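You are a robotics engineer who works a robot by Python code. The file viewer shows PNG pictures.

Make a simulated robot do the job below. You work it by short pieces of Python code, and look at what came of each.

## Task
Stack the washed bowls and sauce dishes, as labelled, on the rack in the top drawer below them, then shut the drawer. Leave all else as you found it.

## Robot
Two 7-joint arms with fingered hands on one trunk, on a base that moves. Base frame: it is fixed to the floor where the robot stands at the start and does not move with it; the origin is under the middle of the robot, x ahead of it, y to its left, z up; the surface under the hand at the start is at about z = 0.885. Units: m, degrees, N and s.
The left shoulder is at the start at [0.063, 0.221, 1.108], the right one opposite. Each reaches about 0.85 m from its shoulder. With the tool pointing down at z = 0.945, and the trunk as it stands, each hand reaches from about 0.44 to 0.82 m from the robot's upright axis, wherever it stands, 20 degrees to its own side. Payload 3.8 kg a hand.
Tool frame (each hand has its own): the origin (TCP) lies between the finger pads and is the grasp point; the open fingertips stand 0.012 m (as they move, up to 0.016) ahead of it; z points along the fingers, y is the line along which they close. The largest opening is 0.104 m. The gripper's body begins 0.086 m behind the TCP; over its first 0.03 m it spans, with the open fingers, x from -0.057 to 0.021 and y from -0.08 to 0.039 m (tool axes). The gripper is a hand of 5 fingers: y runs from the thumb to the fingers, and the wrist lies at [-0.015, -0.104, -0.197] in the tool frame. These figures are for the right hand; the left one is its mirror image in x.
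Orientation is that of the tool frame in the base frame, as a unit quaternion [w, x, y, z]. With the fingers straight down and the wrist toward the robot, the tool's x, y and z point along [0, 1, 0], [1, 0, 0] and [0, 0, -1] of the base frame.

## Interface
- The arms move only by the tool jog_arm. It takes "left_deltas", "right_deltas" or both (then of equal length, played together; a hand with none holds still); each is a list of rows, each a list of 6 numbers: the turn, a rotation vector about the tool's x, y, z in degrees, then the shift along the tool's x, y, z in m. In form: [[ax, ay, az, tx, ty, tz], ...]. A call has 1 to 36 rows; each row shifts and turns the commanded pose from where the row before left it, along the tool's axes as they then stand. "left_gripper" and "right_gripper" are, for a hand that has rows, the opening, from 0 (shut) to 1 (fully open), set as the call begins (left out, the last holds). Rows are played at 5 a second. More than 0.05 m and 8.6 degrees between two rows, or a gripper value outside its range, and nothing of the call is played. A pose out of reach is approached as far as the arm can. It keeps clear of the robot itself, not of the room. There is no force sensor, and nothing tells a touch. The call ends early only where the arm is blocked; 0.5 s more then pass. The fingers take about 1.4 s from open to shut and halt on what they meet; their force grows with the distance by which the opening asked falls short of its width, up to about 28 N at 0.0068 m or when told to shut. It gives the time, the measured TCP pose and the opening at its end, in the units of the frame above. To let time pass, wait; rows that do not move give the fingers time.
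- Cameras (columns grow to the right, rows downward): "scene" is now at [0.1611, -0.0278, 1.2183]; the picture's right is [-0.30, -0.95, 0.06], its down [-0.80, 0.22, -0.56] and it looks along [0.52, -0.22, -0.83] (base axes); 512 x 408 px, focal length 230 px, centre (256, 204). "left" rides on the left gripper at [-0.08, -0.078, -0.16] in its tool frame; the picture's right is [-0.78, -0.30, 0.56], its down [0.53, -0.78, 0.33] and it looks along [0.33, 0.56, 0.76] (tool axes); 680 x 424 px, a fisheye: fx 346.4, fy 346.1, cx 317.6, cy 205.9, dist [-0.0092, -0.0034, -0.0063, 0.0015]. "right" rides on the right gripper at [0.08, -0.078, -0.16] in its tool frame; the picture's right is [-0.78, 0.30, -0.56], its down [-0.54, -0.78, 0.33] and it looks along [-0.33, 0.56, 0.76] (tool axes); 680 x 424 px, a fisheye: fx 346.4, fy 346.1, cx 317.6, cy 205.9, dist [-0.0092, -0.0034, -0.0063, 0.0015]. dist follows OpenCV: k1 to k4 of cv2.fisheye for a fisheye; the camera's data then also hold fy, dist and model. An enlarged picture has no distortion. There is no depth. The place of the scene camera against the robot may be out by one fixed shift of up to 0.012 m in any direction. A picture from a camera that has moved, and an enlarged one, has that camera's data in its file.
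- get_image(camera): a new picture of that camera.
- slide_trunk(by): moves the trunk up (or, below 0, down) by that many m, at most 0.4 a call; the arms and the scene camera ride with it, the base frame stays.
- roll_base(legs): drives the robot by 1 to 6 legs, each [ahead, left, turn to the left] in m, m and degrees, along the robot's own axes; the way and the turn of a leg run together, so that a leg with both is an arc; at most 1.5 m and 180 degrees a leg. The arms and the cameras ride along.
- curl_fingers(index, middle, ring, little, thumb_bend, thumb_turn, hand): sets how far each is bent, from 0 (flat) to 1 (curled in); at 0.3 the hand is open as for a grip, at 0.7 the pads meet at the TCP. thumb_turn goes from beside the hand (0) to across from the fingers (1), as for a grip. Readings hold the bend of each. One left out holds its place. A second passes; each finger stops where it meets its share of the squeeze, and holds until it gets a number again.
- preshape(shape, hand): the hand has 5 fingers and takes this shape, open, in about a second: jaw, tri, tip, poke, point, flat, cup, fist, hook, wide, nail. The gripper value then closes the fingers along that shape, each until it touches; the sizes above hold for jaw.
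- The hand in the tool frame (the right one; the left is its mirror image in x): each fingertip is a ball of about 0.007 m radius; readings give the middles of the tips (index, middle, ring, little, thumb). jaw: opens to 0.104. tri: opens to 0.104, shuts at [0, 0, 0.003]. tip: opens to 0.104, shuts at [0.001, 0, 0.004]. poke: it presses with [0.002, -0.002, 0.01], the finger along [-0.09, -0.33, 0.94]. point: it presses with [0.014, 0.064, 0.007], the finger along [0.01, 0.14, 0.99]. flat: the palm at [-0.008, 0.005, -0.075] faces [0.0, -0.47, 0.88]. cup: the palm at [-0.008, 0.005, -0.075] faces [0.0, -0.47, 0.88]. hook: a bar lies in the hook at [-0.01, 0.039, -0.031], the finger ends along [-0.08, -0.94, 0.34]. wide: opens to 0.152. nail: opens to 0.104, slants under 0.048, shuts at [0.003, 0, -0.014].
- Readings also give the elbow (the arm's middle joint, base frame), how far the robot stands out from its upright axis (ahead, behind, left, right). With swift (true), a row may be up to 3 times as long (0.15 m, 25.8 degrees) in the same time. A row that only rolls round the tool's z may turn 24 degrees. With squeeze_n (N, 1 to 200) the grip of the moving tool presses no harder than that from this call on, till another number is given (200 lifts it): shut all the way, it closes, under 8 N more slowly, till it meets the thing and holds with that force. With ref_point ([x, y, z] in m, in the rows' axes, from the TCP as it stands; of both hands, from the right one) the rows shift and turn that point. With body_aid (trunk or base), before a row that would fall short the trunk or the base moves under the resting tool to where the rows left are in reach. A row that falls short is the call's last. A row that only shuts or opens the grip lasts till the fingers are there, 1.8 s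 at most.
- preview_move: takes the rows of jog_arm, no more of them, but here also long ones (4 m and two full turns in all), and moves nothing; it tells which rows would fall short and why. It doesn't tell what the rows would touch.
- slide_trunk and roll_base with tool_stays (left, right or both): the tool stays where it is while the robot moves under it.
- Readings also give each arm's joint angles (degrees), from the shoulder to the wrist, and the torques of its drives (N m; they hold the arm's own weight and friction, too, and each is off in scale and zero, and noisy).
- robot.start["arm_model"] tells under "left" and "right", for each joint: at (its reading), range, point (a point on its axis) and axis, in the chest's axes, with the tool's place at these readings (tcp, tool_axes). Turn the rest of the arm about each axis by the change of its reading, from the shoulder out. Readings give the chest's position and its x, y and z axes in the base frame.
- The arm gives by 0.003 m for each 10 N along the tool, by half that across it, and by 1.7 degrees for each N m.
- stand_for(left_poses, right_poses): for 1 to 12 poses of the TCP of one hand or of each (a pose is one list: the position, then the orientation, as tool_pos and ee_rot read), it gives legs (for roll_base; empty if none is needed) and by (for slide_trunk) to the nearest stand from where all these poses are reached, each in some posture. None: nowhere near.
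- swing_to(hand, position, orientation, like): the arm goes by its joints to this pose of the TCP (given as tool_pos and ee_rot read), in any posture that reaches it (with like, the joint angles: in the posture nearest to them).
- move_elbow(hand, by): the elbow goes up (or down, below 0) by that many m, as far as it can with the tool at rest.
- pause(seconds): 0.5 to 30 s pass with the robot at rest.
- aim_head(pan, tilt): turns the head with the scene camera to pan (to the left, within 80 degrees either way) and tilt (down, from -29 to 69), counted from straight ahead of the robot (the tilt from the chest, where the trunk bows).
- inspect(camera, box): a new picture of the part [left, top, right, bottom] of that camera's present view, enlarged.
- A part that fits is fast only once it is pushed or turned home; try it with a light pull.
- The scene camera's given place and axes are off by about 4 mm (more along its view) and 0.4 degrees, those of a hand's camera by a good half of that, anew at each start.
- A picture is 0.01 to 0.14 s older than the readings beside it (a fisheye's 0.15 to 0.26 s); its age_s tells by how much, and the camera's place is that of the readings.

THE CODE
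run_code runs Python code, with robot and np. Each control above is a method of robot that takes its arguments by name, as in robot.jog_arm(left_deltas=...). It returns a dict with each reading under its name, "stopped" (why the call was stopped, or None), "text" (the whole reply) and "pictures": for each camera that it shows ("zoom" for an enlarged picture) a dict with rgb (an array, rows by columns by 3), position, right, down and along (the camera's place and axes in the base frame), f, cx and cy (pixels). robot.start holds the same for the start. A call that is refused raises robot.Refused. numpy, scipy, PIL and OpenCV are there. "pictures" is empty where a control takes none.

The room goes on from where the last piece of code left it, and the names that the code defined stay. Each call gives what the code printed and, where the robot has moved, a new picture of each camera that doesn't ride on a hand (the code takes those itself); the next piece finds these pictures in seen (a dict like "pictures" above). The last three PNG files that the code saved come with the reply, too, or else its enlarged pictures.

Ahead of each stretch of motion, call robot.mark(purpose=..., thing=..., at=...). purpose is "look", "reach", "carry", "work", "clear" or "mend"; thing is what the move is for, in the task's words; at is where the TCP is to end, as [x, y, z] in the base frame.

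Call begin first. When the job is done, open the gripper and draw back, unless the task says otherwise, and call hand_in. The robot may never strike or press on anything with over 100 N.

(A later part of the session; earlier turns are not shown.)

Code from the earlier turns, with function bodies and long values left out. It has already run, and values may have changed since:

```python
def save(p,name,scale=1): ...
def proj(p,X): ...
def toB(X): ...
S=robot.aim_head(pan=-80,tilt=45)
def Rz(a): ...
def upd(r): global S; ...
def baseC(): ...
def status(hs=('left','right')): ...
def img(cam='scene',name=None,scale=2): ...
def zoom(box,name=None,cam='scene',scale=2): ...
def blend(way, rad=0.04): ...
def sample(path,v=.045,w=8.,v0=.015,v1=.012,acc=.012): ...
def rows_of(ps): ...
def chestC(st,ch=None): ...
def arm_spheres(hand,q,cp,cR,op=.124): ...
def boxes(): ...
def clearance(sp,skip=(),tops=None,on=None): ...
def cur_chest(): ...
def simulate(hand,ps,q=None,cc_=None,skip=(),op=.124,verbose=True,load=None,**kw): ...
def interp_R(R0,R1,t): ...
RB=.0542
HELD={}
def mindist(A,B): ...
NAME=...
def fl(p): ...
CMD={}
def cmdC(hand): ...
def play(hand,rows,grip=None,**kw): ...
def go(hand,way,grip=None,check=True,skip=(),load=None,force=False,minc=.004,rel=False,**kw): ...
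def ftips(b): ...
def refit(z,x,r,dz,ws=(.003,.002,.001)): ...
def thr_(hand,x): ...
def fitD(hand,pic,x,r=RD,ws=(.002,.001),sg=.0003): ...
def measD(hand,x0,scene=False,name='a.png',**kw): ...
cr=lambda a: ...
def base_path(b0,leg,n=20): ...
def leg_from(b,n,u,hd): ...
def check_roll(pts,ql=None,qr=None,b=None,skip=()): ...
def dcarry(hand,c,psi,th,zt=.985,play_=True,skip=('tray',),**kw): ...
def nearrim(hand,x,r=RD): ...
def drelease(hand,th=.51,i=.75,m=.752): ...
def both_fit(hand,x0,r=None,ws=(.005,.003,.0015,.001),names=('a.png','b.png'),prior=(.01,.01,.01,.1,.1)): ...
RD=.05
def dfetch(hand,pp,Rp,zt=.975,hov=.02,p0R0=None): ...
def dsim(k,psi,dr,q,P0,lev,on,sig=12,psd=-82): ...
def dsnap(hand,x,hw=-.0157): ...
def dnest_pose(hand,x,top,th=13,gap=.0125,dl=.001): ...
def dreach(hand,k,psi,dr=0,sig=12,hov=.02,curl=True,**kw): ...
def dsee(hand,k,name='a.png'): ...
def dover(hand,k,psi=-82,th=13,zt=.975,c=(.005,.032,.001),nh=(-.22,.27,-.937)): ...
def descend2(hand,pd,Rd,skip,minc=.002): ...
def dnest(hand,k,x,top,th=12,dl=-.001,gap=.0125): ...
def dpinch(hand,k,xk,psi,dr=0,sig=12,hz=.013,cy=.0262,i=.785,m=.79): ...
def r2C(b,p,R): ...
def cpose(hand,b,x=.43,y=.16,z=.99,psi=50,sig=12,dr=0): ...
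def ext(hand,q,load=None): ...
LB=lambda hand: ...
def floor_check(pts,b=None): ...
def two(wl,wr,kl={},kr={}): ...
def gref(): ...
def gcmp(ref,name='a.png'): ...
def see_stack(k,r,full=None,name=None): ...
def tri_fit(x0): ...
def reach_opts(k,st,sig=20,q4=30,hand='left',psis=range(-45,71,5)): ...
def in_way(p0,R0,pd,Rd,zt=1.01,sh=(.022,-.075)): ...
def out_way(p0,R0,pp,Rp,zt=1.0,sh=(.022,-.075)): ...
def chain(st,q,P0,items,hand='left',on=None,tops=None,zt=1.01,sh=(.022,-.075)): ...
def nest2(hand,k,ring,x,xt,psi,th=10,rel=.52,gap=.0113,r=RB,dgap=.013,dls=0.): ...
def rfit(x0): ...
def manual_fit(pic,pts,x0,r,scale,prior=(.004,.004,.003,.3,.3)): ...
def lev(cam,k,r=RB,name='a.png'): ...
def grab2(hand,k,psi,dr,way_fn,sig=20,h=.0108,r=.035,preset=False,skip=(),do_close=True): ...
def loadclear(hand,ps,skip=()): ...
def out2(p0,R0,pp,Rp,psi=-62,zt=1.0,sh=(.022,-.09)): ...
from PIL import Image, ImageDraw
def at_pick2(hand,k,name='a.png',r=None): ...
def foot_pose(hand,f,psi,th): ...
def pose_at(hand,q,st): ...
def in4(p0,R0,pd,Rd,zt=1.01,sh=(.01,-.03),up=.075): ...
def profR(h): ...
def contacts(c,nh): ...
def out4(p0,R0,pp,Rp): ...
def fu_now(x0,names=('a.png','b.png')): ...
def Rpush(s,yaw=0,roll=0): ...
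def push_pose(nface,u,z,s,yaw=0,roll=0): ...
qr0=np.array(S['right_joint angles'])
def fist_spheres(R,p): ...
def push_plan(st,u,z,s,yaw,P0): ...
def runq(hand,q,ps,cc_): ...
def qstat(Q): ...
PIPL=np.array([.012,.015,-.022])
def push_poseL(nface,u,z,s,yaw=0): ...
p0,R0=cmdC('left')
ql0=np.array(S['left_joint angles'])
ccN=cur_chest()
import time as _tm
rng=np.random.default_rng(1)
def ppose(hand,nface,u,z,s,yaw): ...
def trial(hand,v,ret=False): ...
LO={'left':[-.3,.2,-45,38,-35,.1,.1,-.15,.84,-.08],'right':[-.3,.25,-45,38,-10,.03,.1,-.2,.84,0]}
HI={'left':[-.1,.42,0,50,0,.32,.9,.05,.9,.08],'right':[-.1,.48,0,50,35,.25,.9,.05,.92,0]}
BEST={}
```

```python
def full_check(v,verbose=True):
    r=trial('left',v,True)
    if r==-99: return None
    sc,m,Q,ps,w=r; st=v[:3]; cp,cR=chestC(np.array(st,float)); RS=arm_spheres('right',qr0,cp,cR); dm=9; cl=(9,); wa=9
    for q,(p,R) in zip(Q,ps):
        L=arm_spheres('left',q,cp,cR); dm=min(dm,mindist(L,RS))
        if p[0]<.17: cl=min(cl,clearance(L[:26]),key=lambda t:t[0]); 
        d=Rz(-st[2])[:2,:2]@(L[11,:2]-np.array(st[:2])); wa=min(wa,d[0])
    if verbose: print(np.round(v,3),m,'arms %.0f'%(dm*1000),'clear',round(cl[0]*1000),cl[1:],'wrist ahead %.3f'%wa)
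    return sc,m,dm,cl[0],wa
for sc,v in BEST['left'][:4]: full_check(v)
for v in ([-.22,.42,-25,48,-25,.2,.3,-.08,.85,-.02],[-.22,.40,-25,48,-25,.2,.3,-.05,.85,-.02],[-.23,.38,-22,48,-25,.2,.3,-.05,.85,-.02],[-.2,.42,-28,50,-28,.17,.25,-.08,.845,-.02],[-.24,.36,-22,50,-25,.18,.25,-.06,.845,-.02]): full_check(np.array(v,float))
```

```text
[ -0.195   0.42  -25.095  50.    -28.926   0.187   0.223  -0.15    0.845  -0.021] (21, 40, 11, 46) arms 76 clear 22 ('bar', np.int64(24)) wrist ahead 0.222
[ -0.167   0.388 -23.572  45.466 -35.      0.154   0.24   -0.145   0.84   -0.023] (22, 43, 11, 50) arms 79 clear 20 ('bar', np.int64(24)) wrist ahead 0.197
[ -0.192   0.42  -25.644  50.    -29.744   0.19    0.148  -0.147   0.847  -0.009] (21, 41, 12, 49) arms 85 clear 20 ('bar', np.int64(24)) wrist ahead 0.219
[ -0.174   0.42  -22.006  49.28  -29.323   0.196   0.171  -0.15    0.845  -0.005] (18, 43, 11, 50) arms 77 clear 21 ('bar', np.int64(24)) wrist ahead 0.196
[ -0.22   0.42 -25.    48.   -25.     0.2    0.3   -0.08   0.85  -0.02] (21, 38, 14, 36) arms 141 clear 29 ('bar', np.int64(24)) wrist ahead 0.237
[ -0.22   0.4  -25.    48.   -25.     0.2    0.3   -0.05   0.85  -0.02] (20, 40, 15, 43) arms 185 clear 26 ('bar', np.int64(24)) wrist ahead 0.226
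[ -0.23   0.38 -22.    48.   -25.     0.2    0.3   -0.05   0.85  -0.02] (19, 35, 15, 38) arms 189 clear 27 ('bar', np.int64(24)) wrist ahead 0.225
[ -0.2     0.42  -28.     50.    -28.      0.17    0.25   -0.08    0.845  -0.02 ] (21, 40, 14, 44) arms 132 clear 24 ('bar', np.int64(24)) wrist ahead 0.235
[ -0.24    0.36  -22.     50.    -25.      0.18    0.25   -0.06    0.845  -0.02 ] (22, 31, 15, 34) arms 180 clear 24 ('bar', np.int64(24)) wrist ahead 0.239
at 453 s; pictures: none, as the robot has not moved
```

```python
V=np.array([-.21,.41,-26,48,-26,.19,.3,-.055,.85,-.02]); full_check(V)
sc,m,Q,ps,w=trial('left',V,True)
b0=baseC(); Rd_=Rz(b0[2]-V[2])
def eq(p,R): return np.r_[b0[:2],0]+Rd_@(p-np.r_[V[:2],0]),Rd_@R
pl=np.array([.335,-.02,.905]); w1=[(p0+[0,0,.05],R0,.03),(pl,R0)]
ps1=sample(blend([(p0,R0)]+w1),v=.045)
allp=ps1+[eq(*x) for x in ps[1:]]; print(len(allp),eq(*ps[0])[0])
rows=rows_of(allp)
print(robot.preview_move(left_deltas=rows[:36])['text'])
check_roll([tuple(V[:3])],ql=Q[0]); floor_check([tuple(V[:3])])
simulate('left',ps1,skip=('s4',))
```

```text
[ -0.21    0.41  -26.     48.    -26.      0.19    0.3    -0.055   0.85   -0.02 ] (21, 41, 14, 44) arms 168 clear 27 ('bar', np.int64(24)) wrist ahead 0.229
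30 [ 0.3332 -0.0211  0.905 ]
every row is in reach
left fingertips at the last pose, as now bent (base frame): [[0.436, -0.256, 0.685], [0.449, -0.247, 0.687], [0.493, -0.292, 0.768], [0.502, -0.261, 0.763], [0.432, -0.234, 0.661]]
[-0.138 -0.088 26.959] drawer margin 13 {'left': (49, 'counter', 'load'), 'right': (193, 'panel', np.int64(35))}
(np.float64(-0.21), np.float64(0.41), np.float64(-26.0)) {}
  rows 9 clear 32 fwire sph 28 row 0 | load 9000 None None| err 0.1 | lim j4 21 | dq 6 | q [ 72.  44. -61. 109.  55. -66.  58.] elb [0.44 0.42 1.01]
at 453 s; pictures: scene
```

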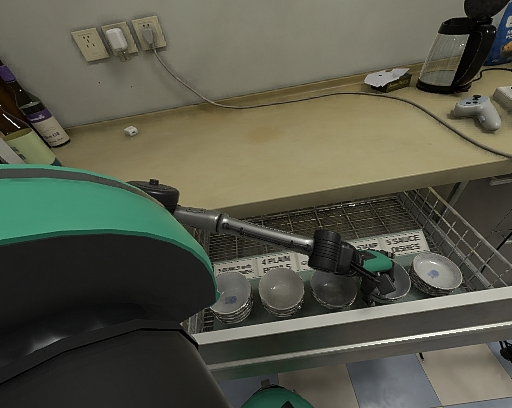

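```python
HELD.pop('left',None)
robot.mark(purpose='clear',thing=NAME['fu'],at=fl(pl))
ok=go('left',w1,skip=('s4',),v=.04); status(['left'])
for k,r in ((1,RB),(2,RB),(3,RB),(4,.0545)): lev('scene',k,r=r,name='c.png')
try: lev('scene',5,r=RD,name='c.png')
except Exception as e: print(e)
za=zoom([195,225,345,340],'a.png','scene',2); zb=zoom([325,215,475,330],'b.png','scene',2)
save(img('left'),'c.png',1.5)
```

```text
rows 9 clear 32 fwire sph 28 row 0 | load 9000 None None| err 0.1 | lim j4 21 | dq 6 | q [ 72.  44. -61. 109.  55. -66.  58.] elb [0.44 0.42 1.01]
   track left [0.2 2.  0.9] [ 0.05 -0.22 -0.04]
t 455.0 base [ -0.0496   0.3904 -52.9589] chest [-0.0324  0.3709  1.1141] stopped None
left [ 0.3352 -0.018   0.9059] y [ 0.48 -0.87  0.02] z [-0.28 -0.17 -0.94] open 0.017 q [72.3, 44.8, -60.5, 110.0, 55.0, -66.9, 57.8] elb [0.441 0.42  1.014]
scene 1 [0.3624 0.4432 0.721 ] tilt [2.1 4. ] score 55 e 0.11 [71]
scene 2 [0.3599 0.3161 0.7053] tilt [1.3 2.7] score 60 e 0.10 [75]
scene 3 [0.3596 0.1872 0.6762] tilt [1.  1.8] score 67 e 0.09 [80]
scene 4 [0.3577 0.0628 0.6821] tilt [-0.3 -0.1] score 67 e 0.06 [78]
scene 5 [ 0.3616 -0.0731  0.6646] tilt [ 0.2 -0.1] score 68 e 0.11 [83]
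at 455 s; pictures: scene, a.png, b.png, c.png
```

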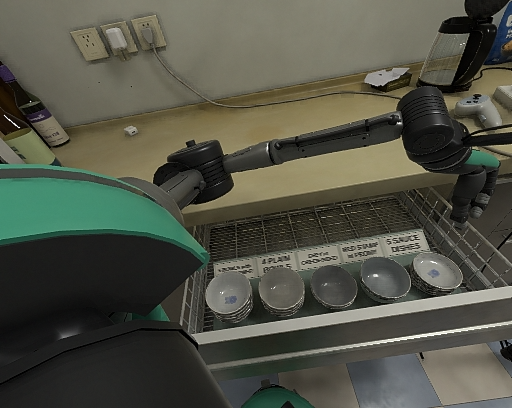

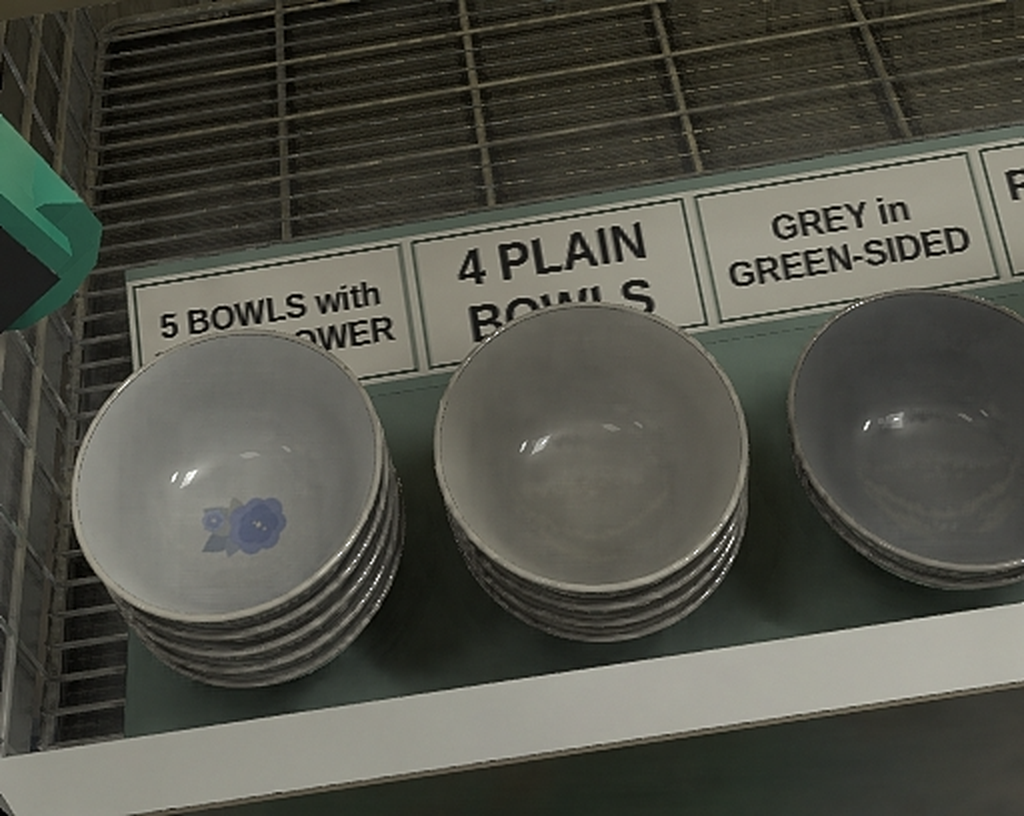

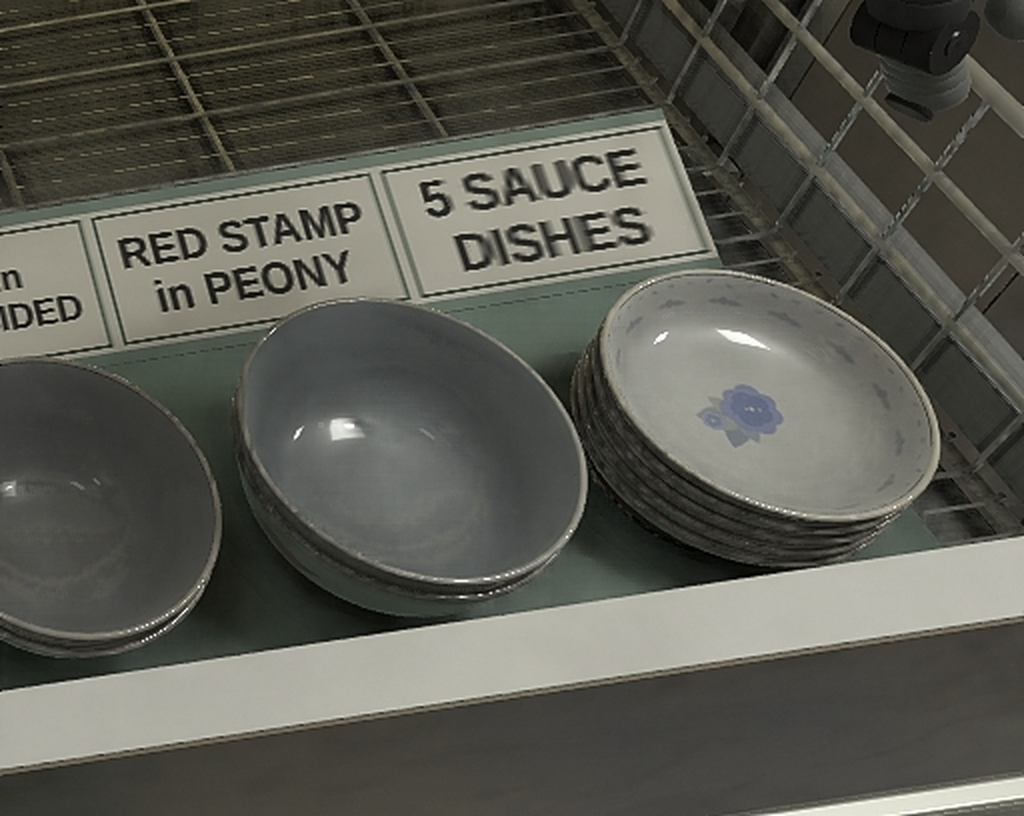

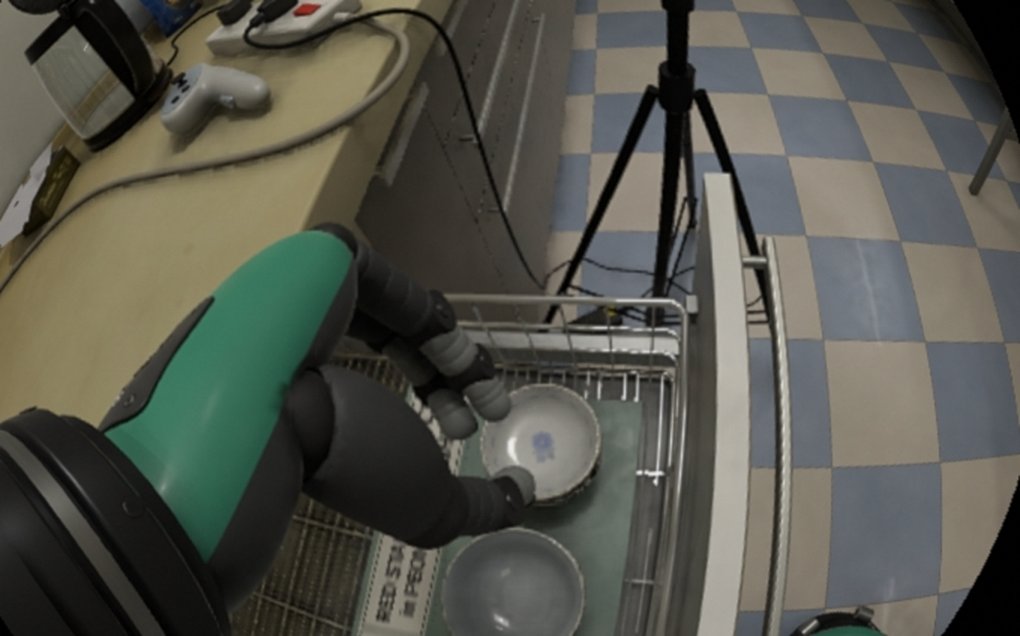

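```python
legs=check_roll([tuple(V[:3])])
pa,Ra=ppose('left',.215,.19,.712,48,-26)
robot.mark(purpose='reach',thing='top drawer',at=fl(pa))
upd(robot.roll_base(legs=legs)); CMD.pop('left',None); CMD.pop('right',None)
upd(robot.aim_head(pan=8,tilt=42)); status()
```

```text
[-0.138 -0.088 26.959] drawer margin 13 {'left': (51, 'counter', np.int64(35)), 'right': (194, 'panel', np.int64(35))}
t 458.6 base [ -0.2104   0.4097 -24.9589] chest [-0.1881  0.401   1.1138] stopped None
left [0.3195 0.23   0.9065] y [ 0.84 -0.54  0.01] z [-0.17 -0.28 -0.94] open 0.017 q [72.3, 44.8, -60.5, 110.0, 54.9, -66.8, 57.8] elb [0.205 0.668 1.013]
right [ 0.0367 -0.034   0.9814] y [ 1.   -0.02  0.05] z [ 0.05  0.26 -0.97] open 0.0176 q [97.9, 103.1, -77.1, 126.9, 110.5, -57.6, 1.7] elb [-0.403 -0.062  1.116]
at 459 s; pictures: scene
```

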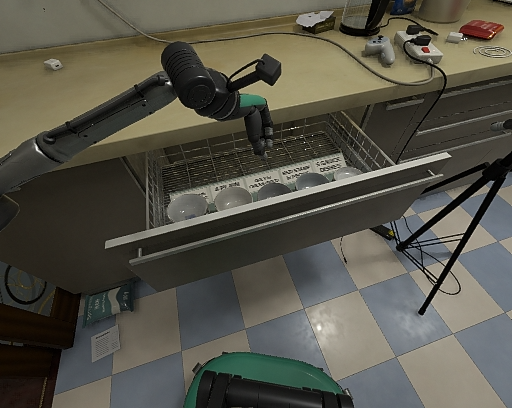

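```python
upd(robot.preshape(shape='fist',hand='left')); print(S['left_shape'],S['left_bend'],S['left_fingertips'])
def overlay(z_,lines,name,s_=2):
    im=Image.fromarray(z_['rgb']).resize((int(z_['rgb'].shape[1]*s_),int(z_['rgb'].shape[0]*s_)),Image.BICUBIC); d_=ImageDraw.Draw(im)
    for (a,b),col in lines:
        X=np.array([toB(np.array(a)+(np.array(b)-np.array(a))*t) for t in np.linspace(0,1,40)])
        for u,v in proj(z_,X): d_.ellipse([s_*u-1.3,s_*v-1.3,s_*u+1.3,s_*v+1.3],fill=col)
    im.save(name)
def panel_lines(nf): return [(([nf,-.215,.827],[nf,.592,.827]),'red'),(([nf,-.215,.555],[nf,.592,.555]),'red'),(([nf,.592,.555],[nf,.592,.827]),'red'),(([nf,-.215,.555],[nf,-.215,.827]),'red'),(([nf-.027,-.18,.797],[nf-.027,.555,.797]),'cyan')]
z_=zoom([90,110,470,330],None,'scene',2); overlay(z_,panel_lines(.221),'a.png')
save(img('left'),'b.png',1.5)
```

```text
fist [0.99, 0.96, 0.98, 0.97, 0.87, 0.63] [[-0.0057, -0.0051, -0.0558], [0.0097, -0.008, -0.0518], [0.0253, -0.0103, -0.0588], [0.0385, -0.01, -0.0621], [-0.0214, 0.0208, -0.0187]]
at 460 s; pictures: scene, a.png, b.png
```

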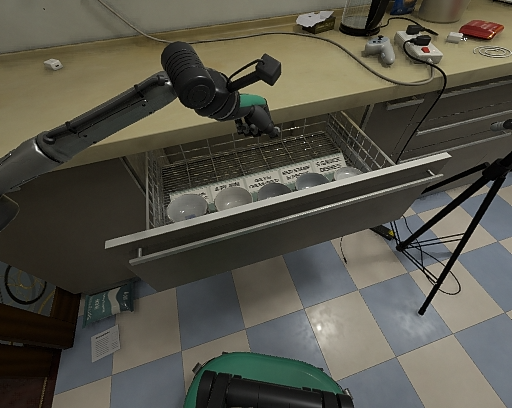

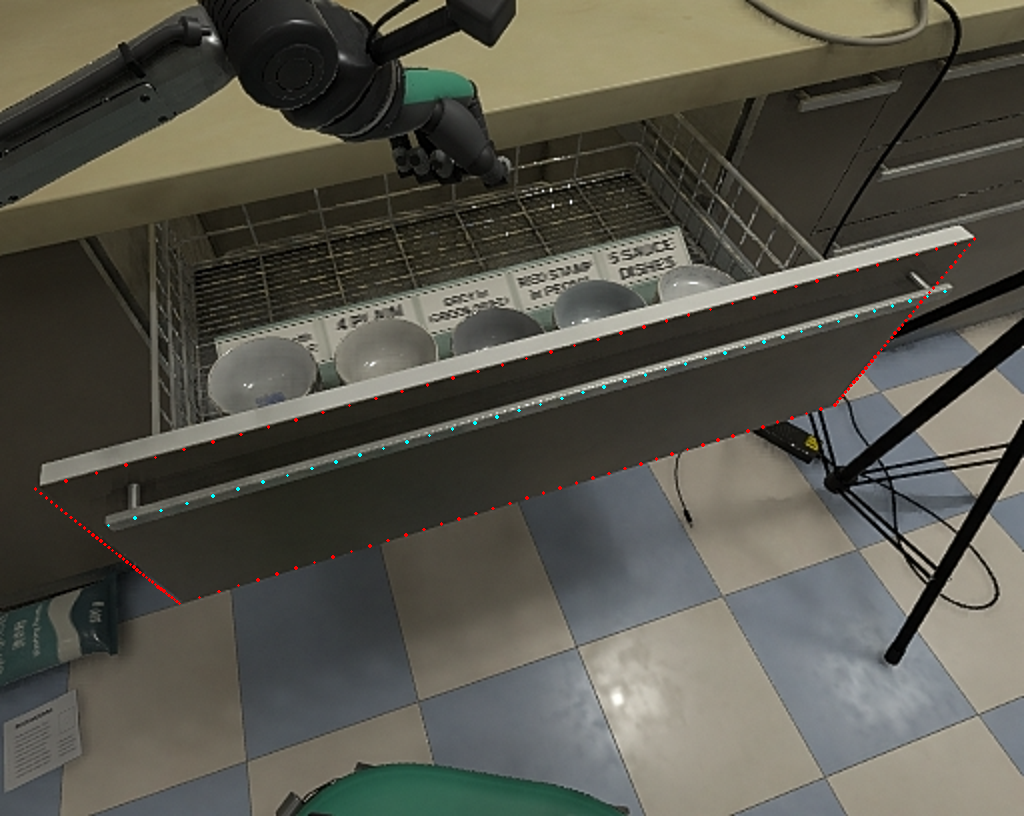

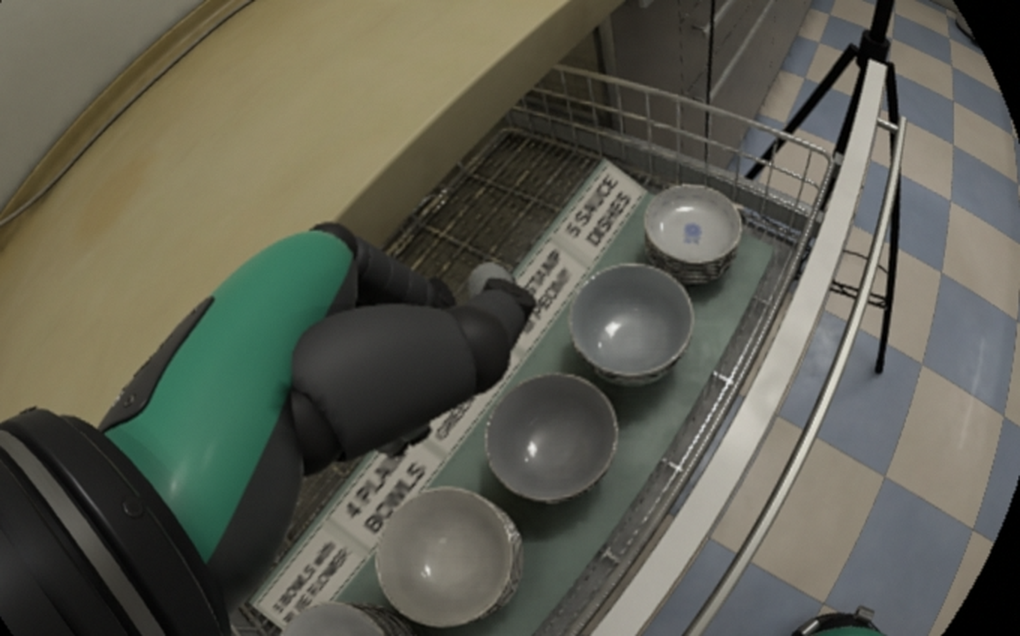

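```python
p0,R0=cmdC('left'); Rp_=Rpush(48,-26); zT=.679; uT=.19
pa=np.array([.135,uT,zT]); pb=np.array([.198,uT,zT]); pe=np.array([.521,uT,zT])
w=[(np.array([.135,uT-.045,.85]),interp_R(R0,Rp_,.3),.06),(pa,Rp_,.035),(pb,Rp_)]
ps=sample(blend([(p0,R0)]+w),v=.04,v1=.008)
psh=[(pb+(pe-pb)*t,Rp_) for t in np.linspace(0,1,9)[1:]]
Q=runq('left',np.array(S['left_joint angles']),ps[1:]+psh,cur_chest()); print(qstat(Q),Q[-1].round())
cp,cR=cur_chest(); RS=arm_spheres('right',qr0,cp,cR)
for q,(p,R) in zip(Q,ps):
    L=arm_spheres('left',q,cp,cR)[:26]; L=np.vstack([L,np.c_[np.array([[-.021,.021,-.019],[0,.013,-.038],[.03,.01,-.042],[.045,.006,-.048]])@R.T+p,[.008,.01,.01,.009]]]); c=clearance(L)
    print(p.round(3),round(c[0]*1000),c[1],c[2],'arms',round(mindist(L,RS)*1000))
print(robot.preview_move(left_deltas=rows_of(ps+psh))['text'])
```

```text
(19, 38, 16, 38) [  69.   11. -103.   38.  -39.  -38.  135.]
[0.32  0.23  0.906] 116 counter 24 arms 322
[0.308 0.225 0.903] 119 panel 26 arms 309
[0.286 0.215 0.896] 102 panel 26 arms 286
[0.256 0.201 0.887] 81 panel 26 arms 256
[0.222 0.185 0.877] 68 panel 26 arms 226
[0.189 0.17  0.866] 63 panel 26 arms 202
[0.157 0.157 0.849] 62 panel 29 arms 185
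[0.138 0.155 0.817] 48 bar 28 arms 182
[0.135 0.163 0.78 ] 32 bar 29 arms 198
[0.135 0.173 0.743] 30 bar 24 arms 228
[0.135 0.183 0.706] 40 bar 24 arms 266
[0.151 0.189 0.682] 42 bar 5 arms 292
[0.174 0.19  0.679] 32 bar 24 arms 293
[0.19  0.19  0.679] 25 panel 24 arms 293
[0.198 0.19  0.679] 17 panel 24 arms 293
every row is in reach
left fingertips at the last pose, as now bent (base frame): [[0.515, 0.083, 0.716], [0.526, 0.095, 0.711], [0.53, 0.111, 0.714], [0.537, 0.121, 0.717], [0.539, 0.044, 0.706]]
at 460 s; pictures: scene
```

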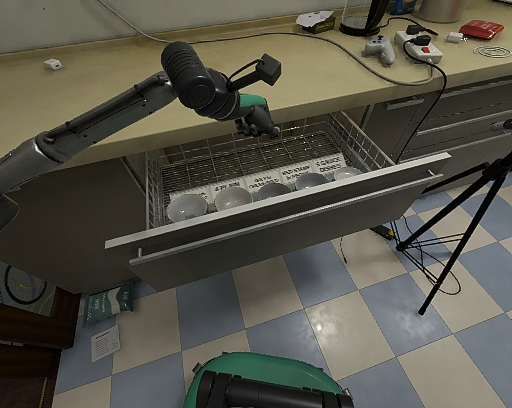

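```python
def boxd(L,lo,hi):
    dd=np.maximum(np.array(lo)-L[:,:3],L[:,:3]-np.array(hi)); d=np.linalg.norm(np.maximum(dd,0),axis=1)+np.minimum(dd.max(1),0)-L[:,3]; return round(d.min()*1000),int(d.argmin())
okp=True
for q,(p,R) in zip(Q[-8:],psh):
    L=arm_spheres('left',q,cp,cR)[:26]; sh_=max(0,p[0]+.004-.221); B=boxes()
    c1=boxd(L,*B['counter']); c2=boxd(L,np.array(B['bar'][0])+[sh_,0,0],np.array(B['bar'][1])+[sh_,0,0]); c3=boxd(L[:22],np.array(B['panel'][0])+[sh_,0,0],np.array(B['panel'][1])+[sh_,0,0]); print(p[0].round(3),'counter',c1,'bar',c2,'panel',c3)
    okp&=min(c1[0],c2[0])>8
if okp:
    robot.mark(purpose='reach',thing='top drawer',at=fl(pb))
    ok=play('left',rows_of(ps)); status(['left'])
    z_=zoom([150,150,380,310],None,'scene',2); overlay(z_,panel_lines(.221),'a.png'); save(img('left'),'b.png',1.5)
```

```text
0.238 counter (250, 24) bar (24, 21) panel (16, 21)
0.279 counter (213, 24) bar (24, 21) panel (16, 21)
0.319 counter (176, 24) bar (24, 21) panel (16, 21)
0.36 counter (142, 24) bar (24, 21) panel (16, 21)
0.4 counter (111, 24) bar (24, 21) panel (16, 21)
0.44 counter (87, 24) bar (24, 21) panel (16, 21)
0.481 counter (75, 23) bar (24, 21) panel (16, 21)
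0.521 counter (70, 19) bar (24, 21) panel (16, 21)
   track left [-2.4 -0.4 -1.3] [-0.14 -0.   -0.01]
t 464.1 base [ -0.2104   0.4097 -24.9589] chest [-0.1881  0.4009  1.1139] stopped None
left [0.1956 0.1896 0.6777] y [ 0.67 -0.32  0.67] z [ 0.6  -0.3  -0.74] open 0.0959 q [54.6, 18.7, -107.4, 95.2, -39.2, -88.6, 111.5] elb [0.14  0.565 0.896]
at 464 s; pictures: scene, a.png, b.png
```

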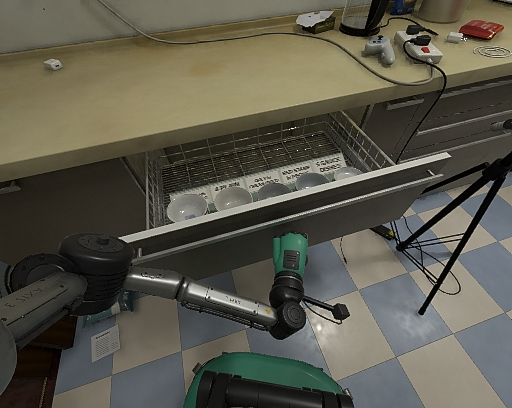

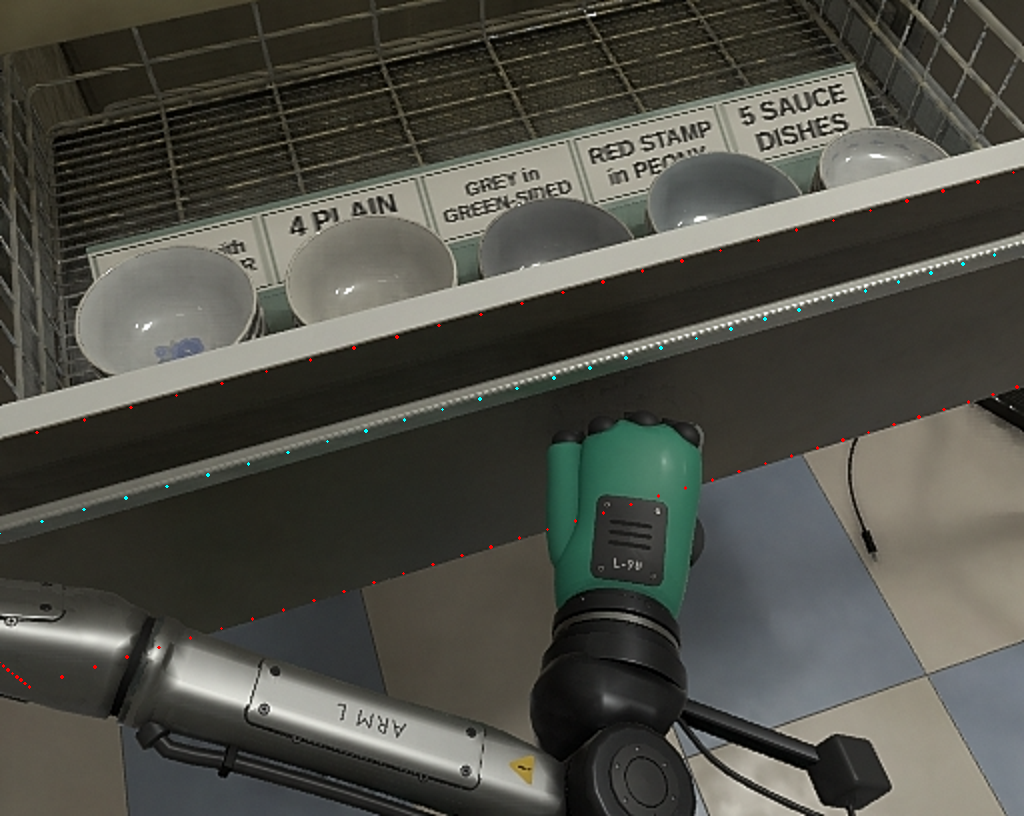

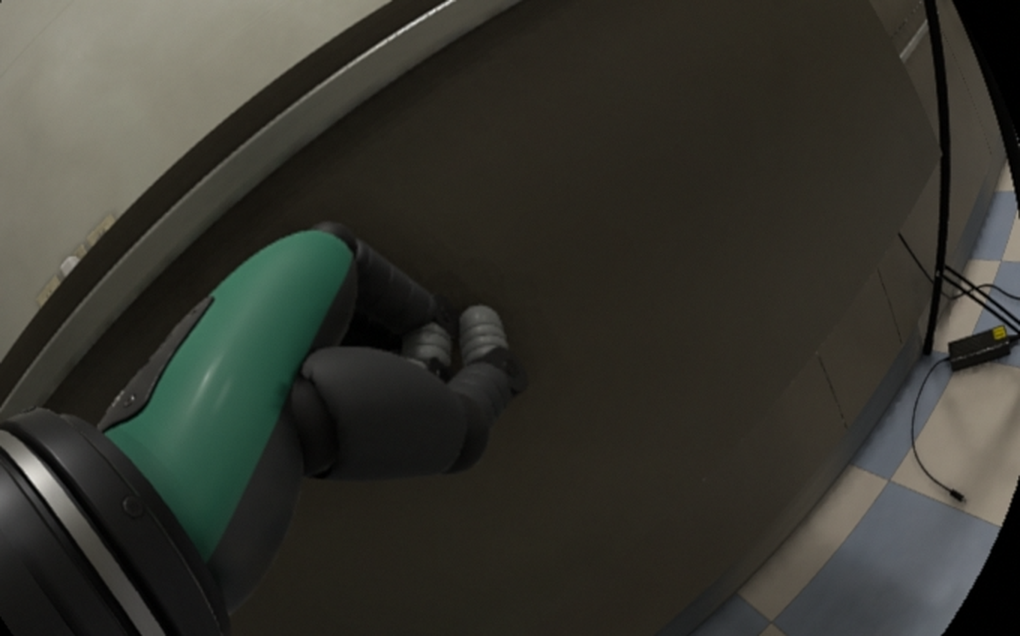

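```python
print(S['left_bend'],S['left_fingertips'],S['left_joint torques'])
p0,R0=cmdC('left'); nE=.517
steps=[.007,.007,.007,.007,.009,.012,.016,.02]; tail=[.018,.014,.011,.008,.006,.005,.004,.003]
mid=nE-p0[0]-sum(steps)-sum(tail); k_=int(np.ceil(mid/.022)); steps=steps+[mid/k_]*k_+tail
rows=[[0,0,0,*map(float,R0.T@np.array([d,0,0]))] for d in steps]; print(len(rows))
robot.mark(purpose='work',thing='top drawer',at=fl(np.array([nE,p0[1],p0[2]])))
ok=play('left',rows); status(['left']); print(ok,S['left_joint torques'],S['left_bend'])
z_=zoom([90,90,430,270],None,'scene',2); overlay(z_,panel_lines(.522),'a.png'); save(img('left'),'b.png',1.5)
```

```text
[1.0, 1.0, 1.0, 1.0, 0.85, 0.85] [[-0.006, -0.0048, -0.0583], [0.0101, -0.0075, -0.0586], [0.0246, -0.0104, -0.0626], [0.0373, -0.01, -0.0668], [-0.0203, 0.0176, -0.0182]] [7.3, -3.42, 4.77, 2.66, -1.09, -0.52, -0.04]
24
   track left [-3.  -2.4  0.1] [-0.19 -0.3   0.17]
t 469.4 base [ -0.2106   0.4098 -24.9589] chest [-0.1887  0.4004  1.1132] stopped None
left [0.514  0.1875 0.6787] y [ 0.67 -0.32  0.67] z [ 0.61 -0.29 -0.74] open 0.0959 q [68.5, 11.3, -101.5, 40.0, -39.1, -39.5, 134.0] elb [0.173 0.509 0.945]
True [14.39, 2.27, 4.75, -1.69, -0.25, -1.29, -0.1] [1.0, 1.0, 1.0, 1.0, 0.85, 0.85]
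at 469 s; pictures: scene, a.png, b.png
```

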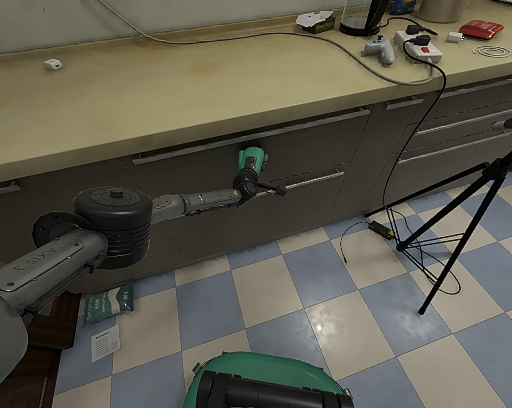

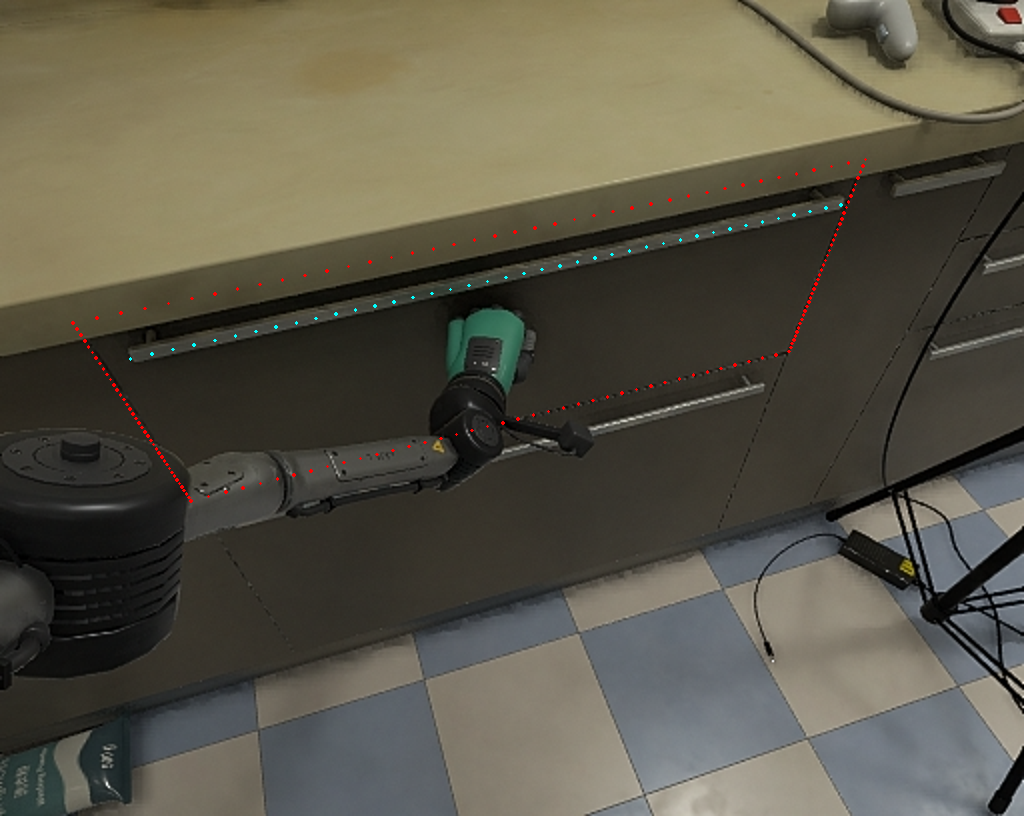

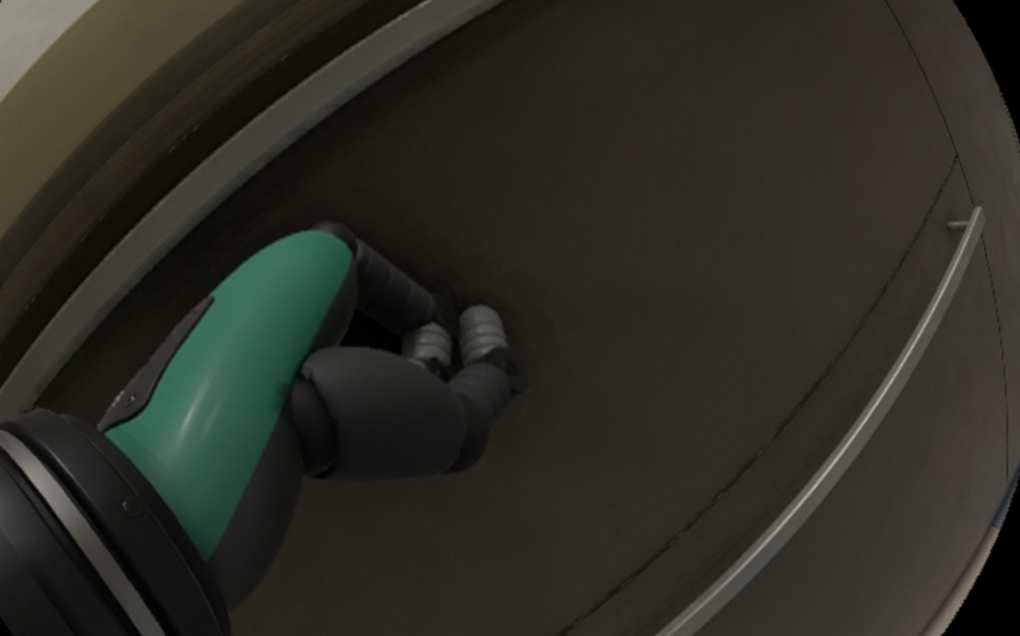

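```python
za=zoom([580,10,680,170],'a.png','left',1.6)
zb=zoom([325,165,385,225],'b.png','scene',2)
zc=zoom([115,150,185,240],'c.png','scene',2)
```

```text
at 469 s; pictures: a.png, b.png, c.png
```

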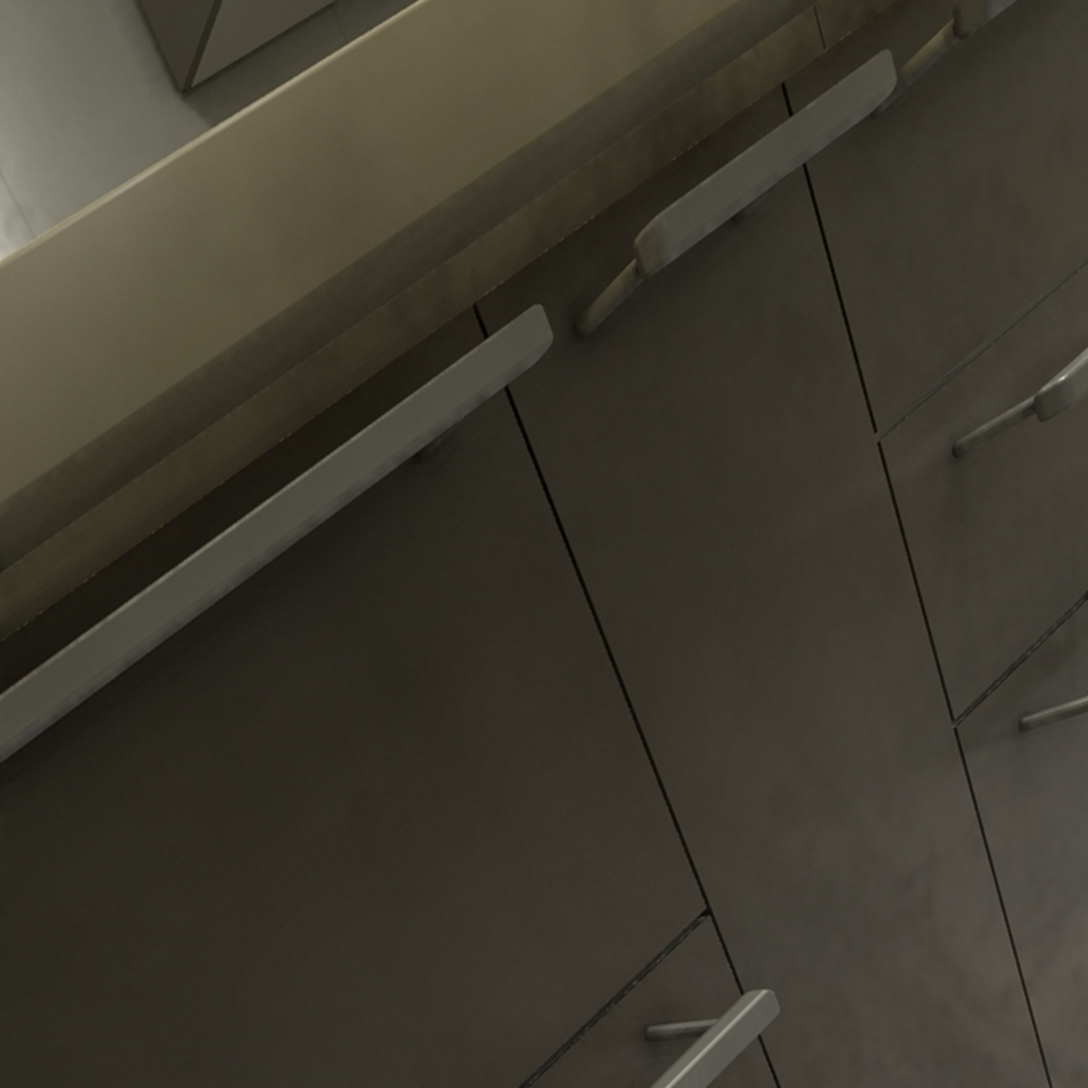

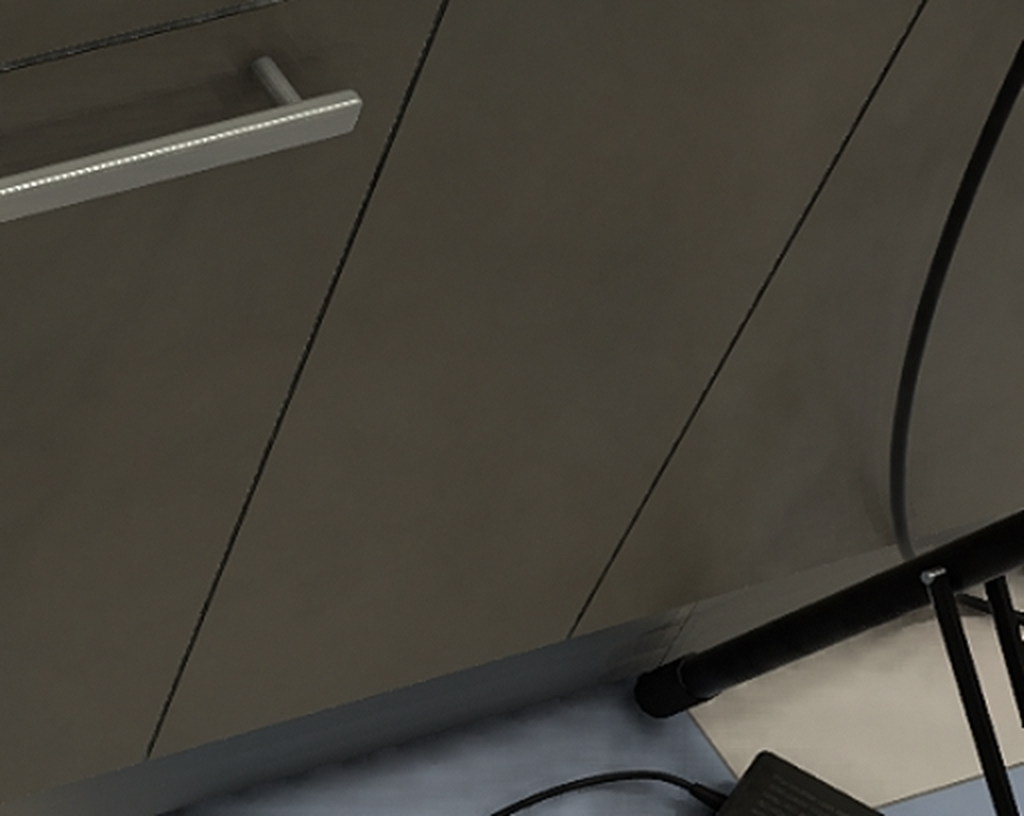

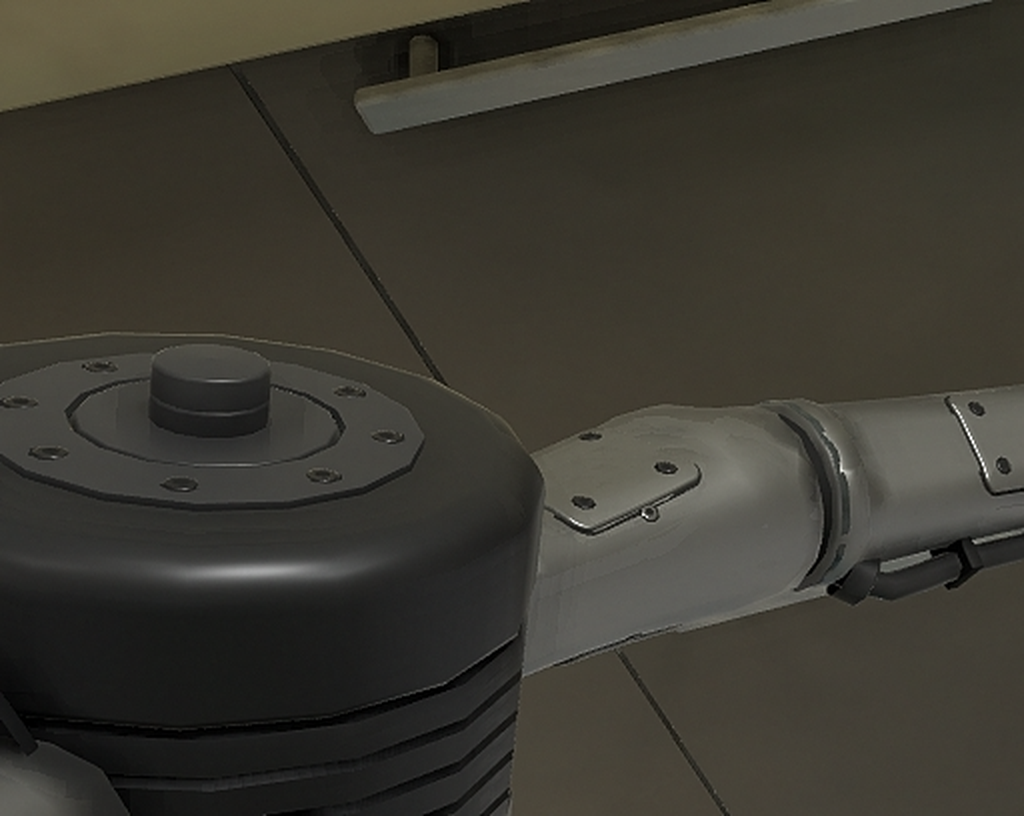

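```python
p0,R0=cmdC('left'); pz=np.array([.33,.2,.72])
ps=sample(blend([(p0,R0),(p0+[-.07,0,0],R0,.04),(pz,R0)]),v=.04); rows=rows_of(ps)
Q=runq('left',np.array(S['left_joint angles']),ps[1:],cur_chest()); print(qstat(Q))
robot.mark(purpose='clear',thing='top drawer',at=fl(pz))
upd(robot.jog_arm(left_deltas=rows,right_deltas=[[0]*6]*len(rows),right_gripper=1.0))
upd(robot.preshape(shape='jaw',hand='left')); status(); print(S['left_shape'],S['left_opening'],S['right_shape'],S['right_opening'])
zb=zoom([325,95,395,190],'b.png','scene',2)
z_=zoom([90,90,430,270],None,'scene',2); overlay(z_,panel_lines(.522),'a.png')
zc=zoom([280,0,512,130],'c.png','scene',2)
```

```text
(34, 40, 10, 40)
t 472.3 base [ -0.2104   0.4097 -24.9589] chest [-0.1884  0.3995  1.1147] stopped None
left [0.3328 0.2009 0.7175] y [ 0.67 -0.32  0.67] z [ 0.6  -0.29 -0.74] open 0.0969 q [65.3, 28.6, -102.2, 93.8, -31.6, -72.4, 112.3] elb [0.186 0.599 0.944]
right [ 0.0363 -0.0338  0.9824] y [ 1.   -0.01  0.05] z [ 0.05  0.25 -0.97] open 0.1039 q [97.9, 103.1, -77.1, 126.9, 110.5, -57.5, 1.7] elb [-0.401 -0.064  1.116]
jaw 0.0969 tri 0.1039
at 472 s; pictures: scene, b.png, a.png, c.png
```

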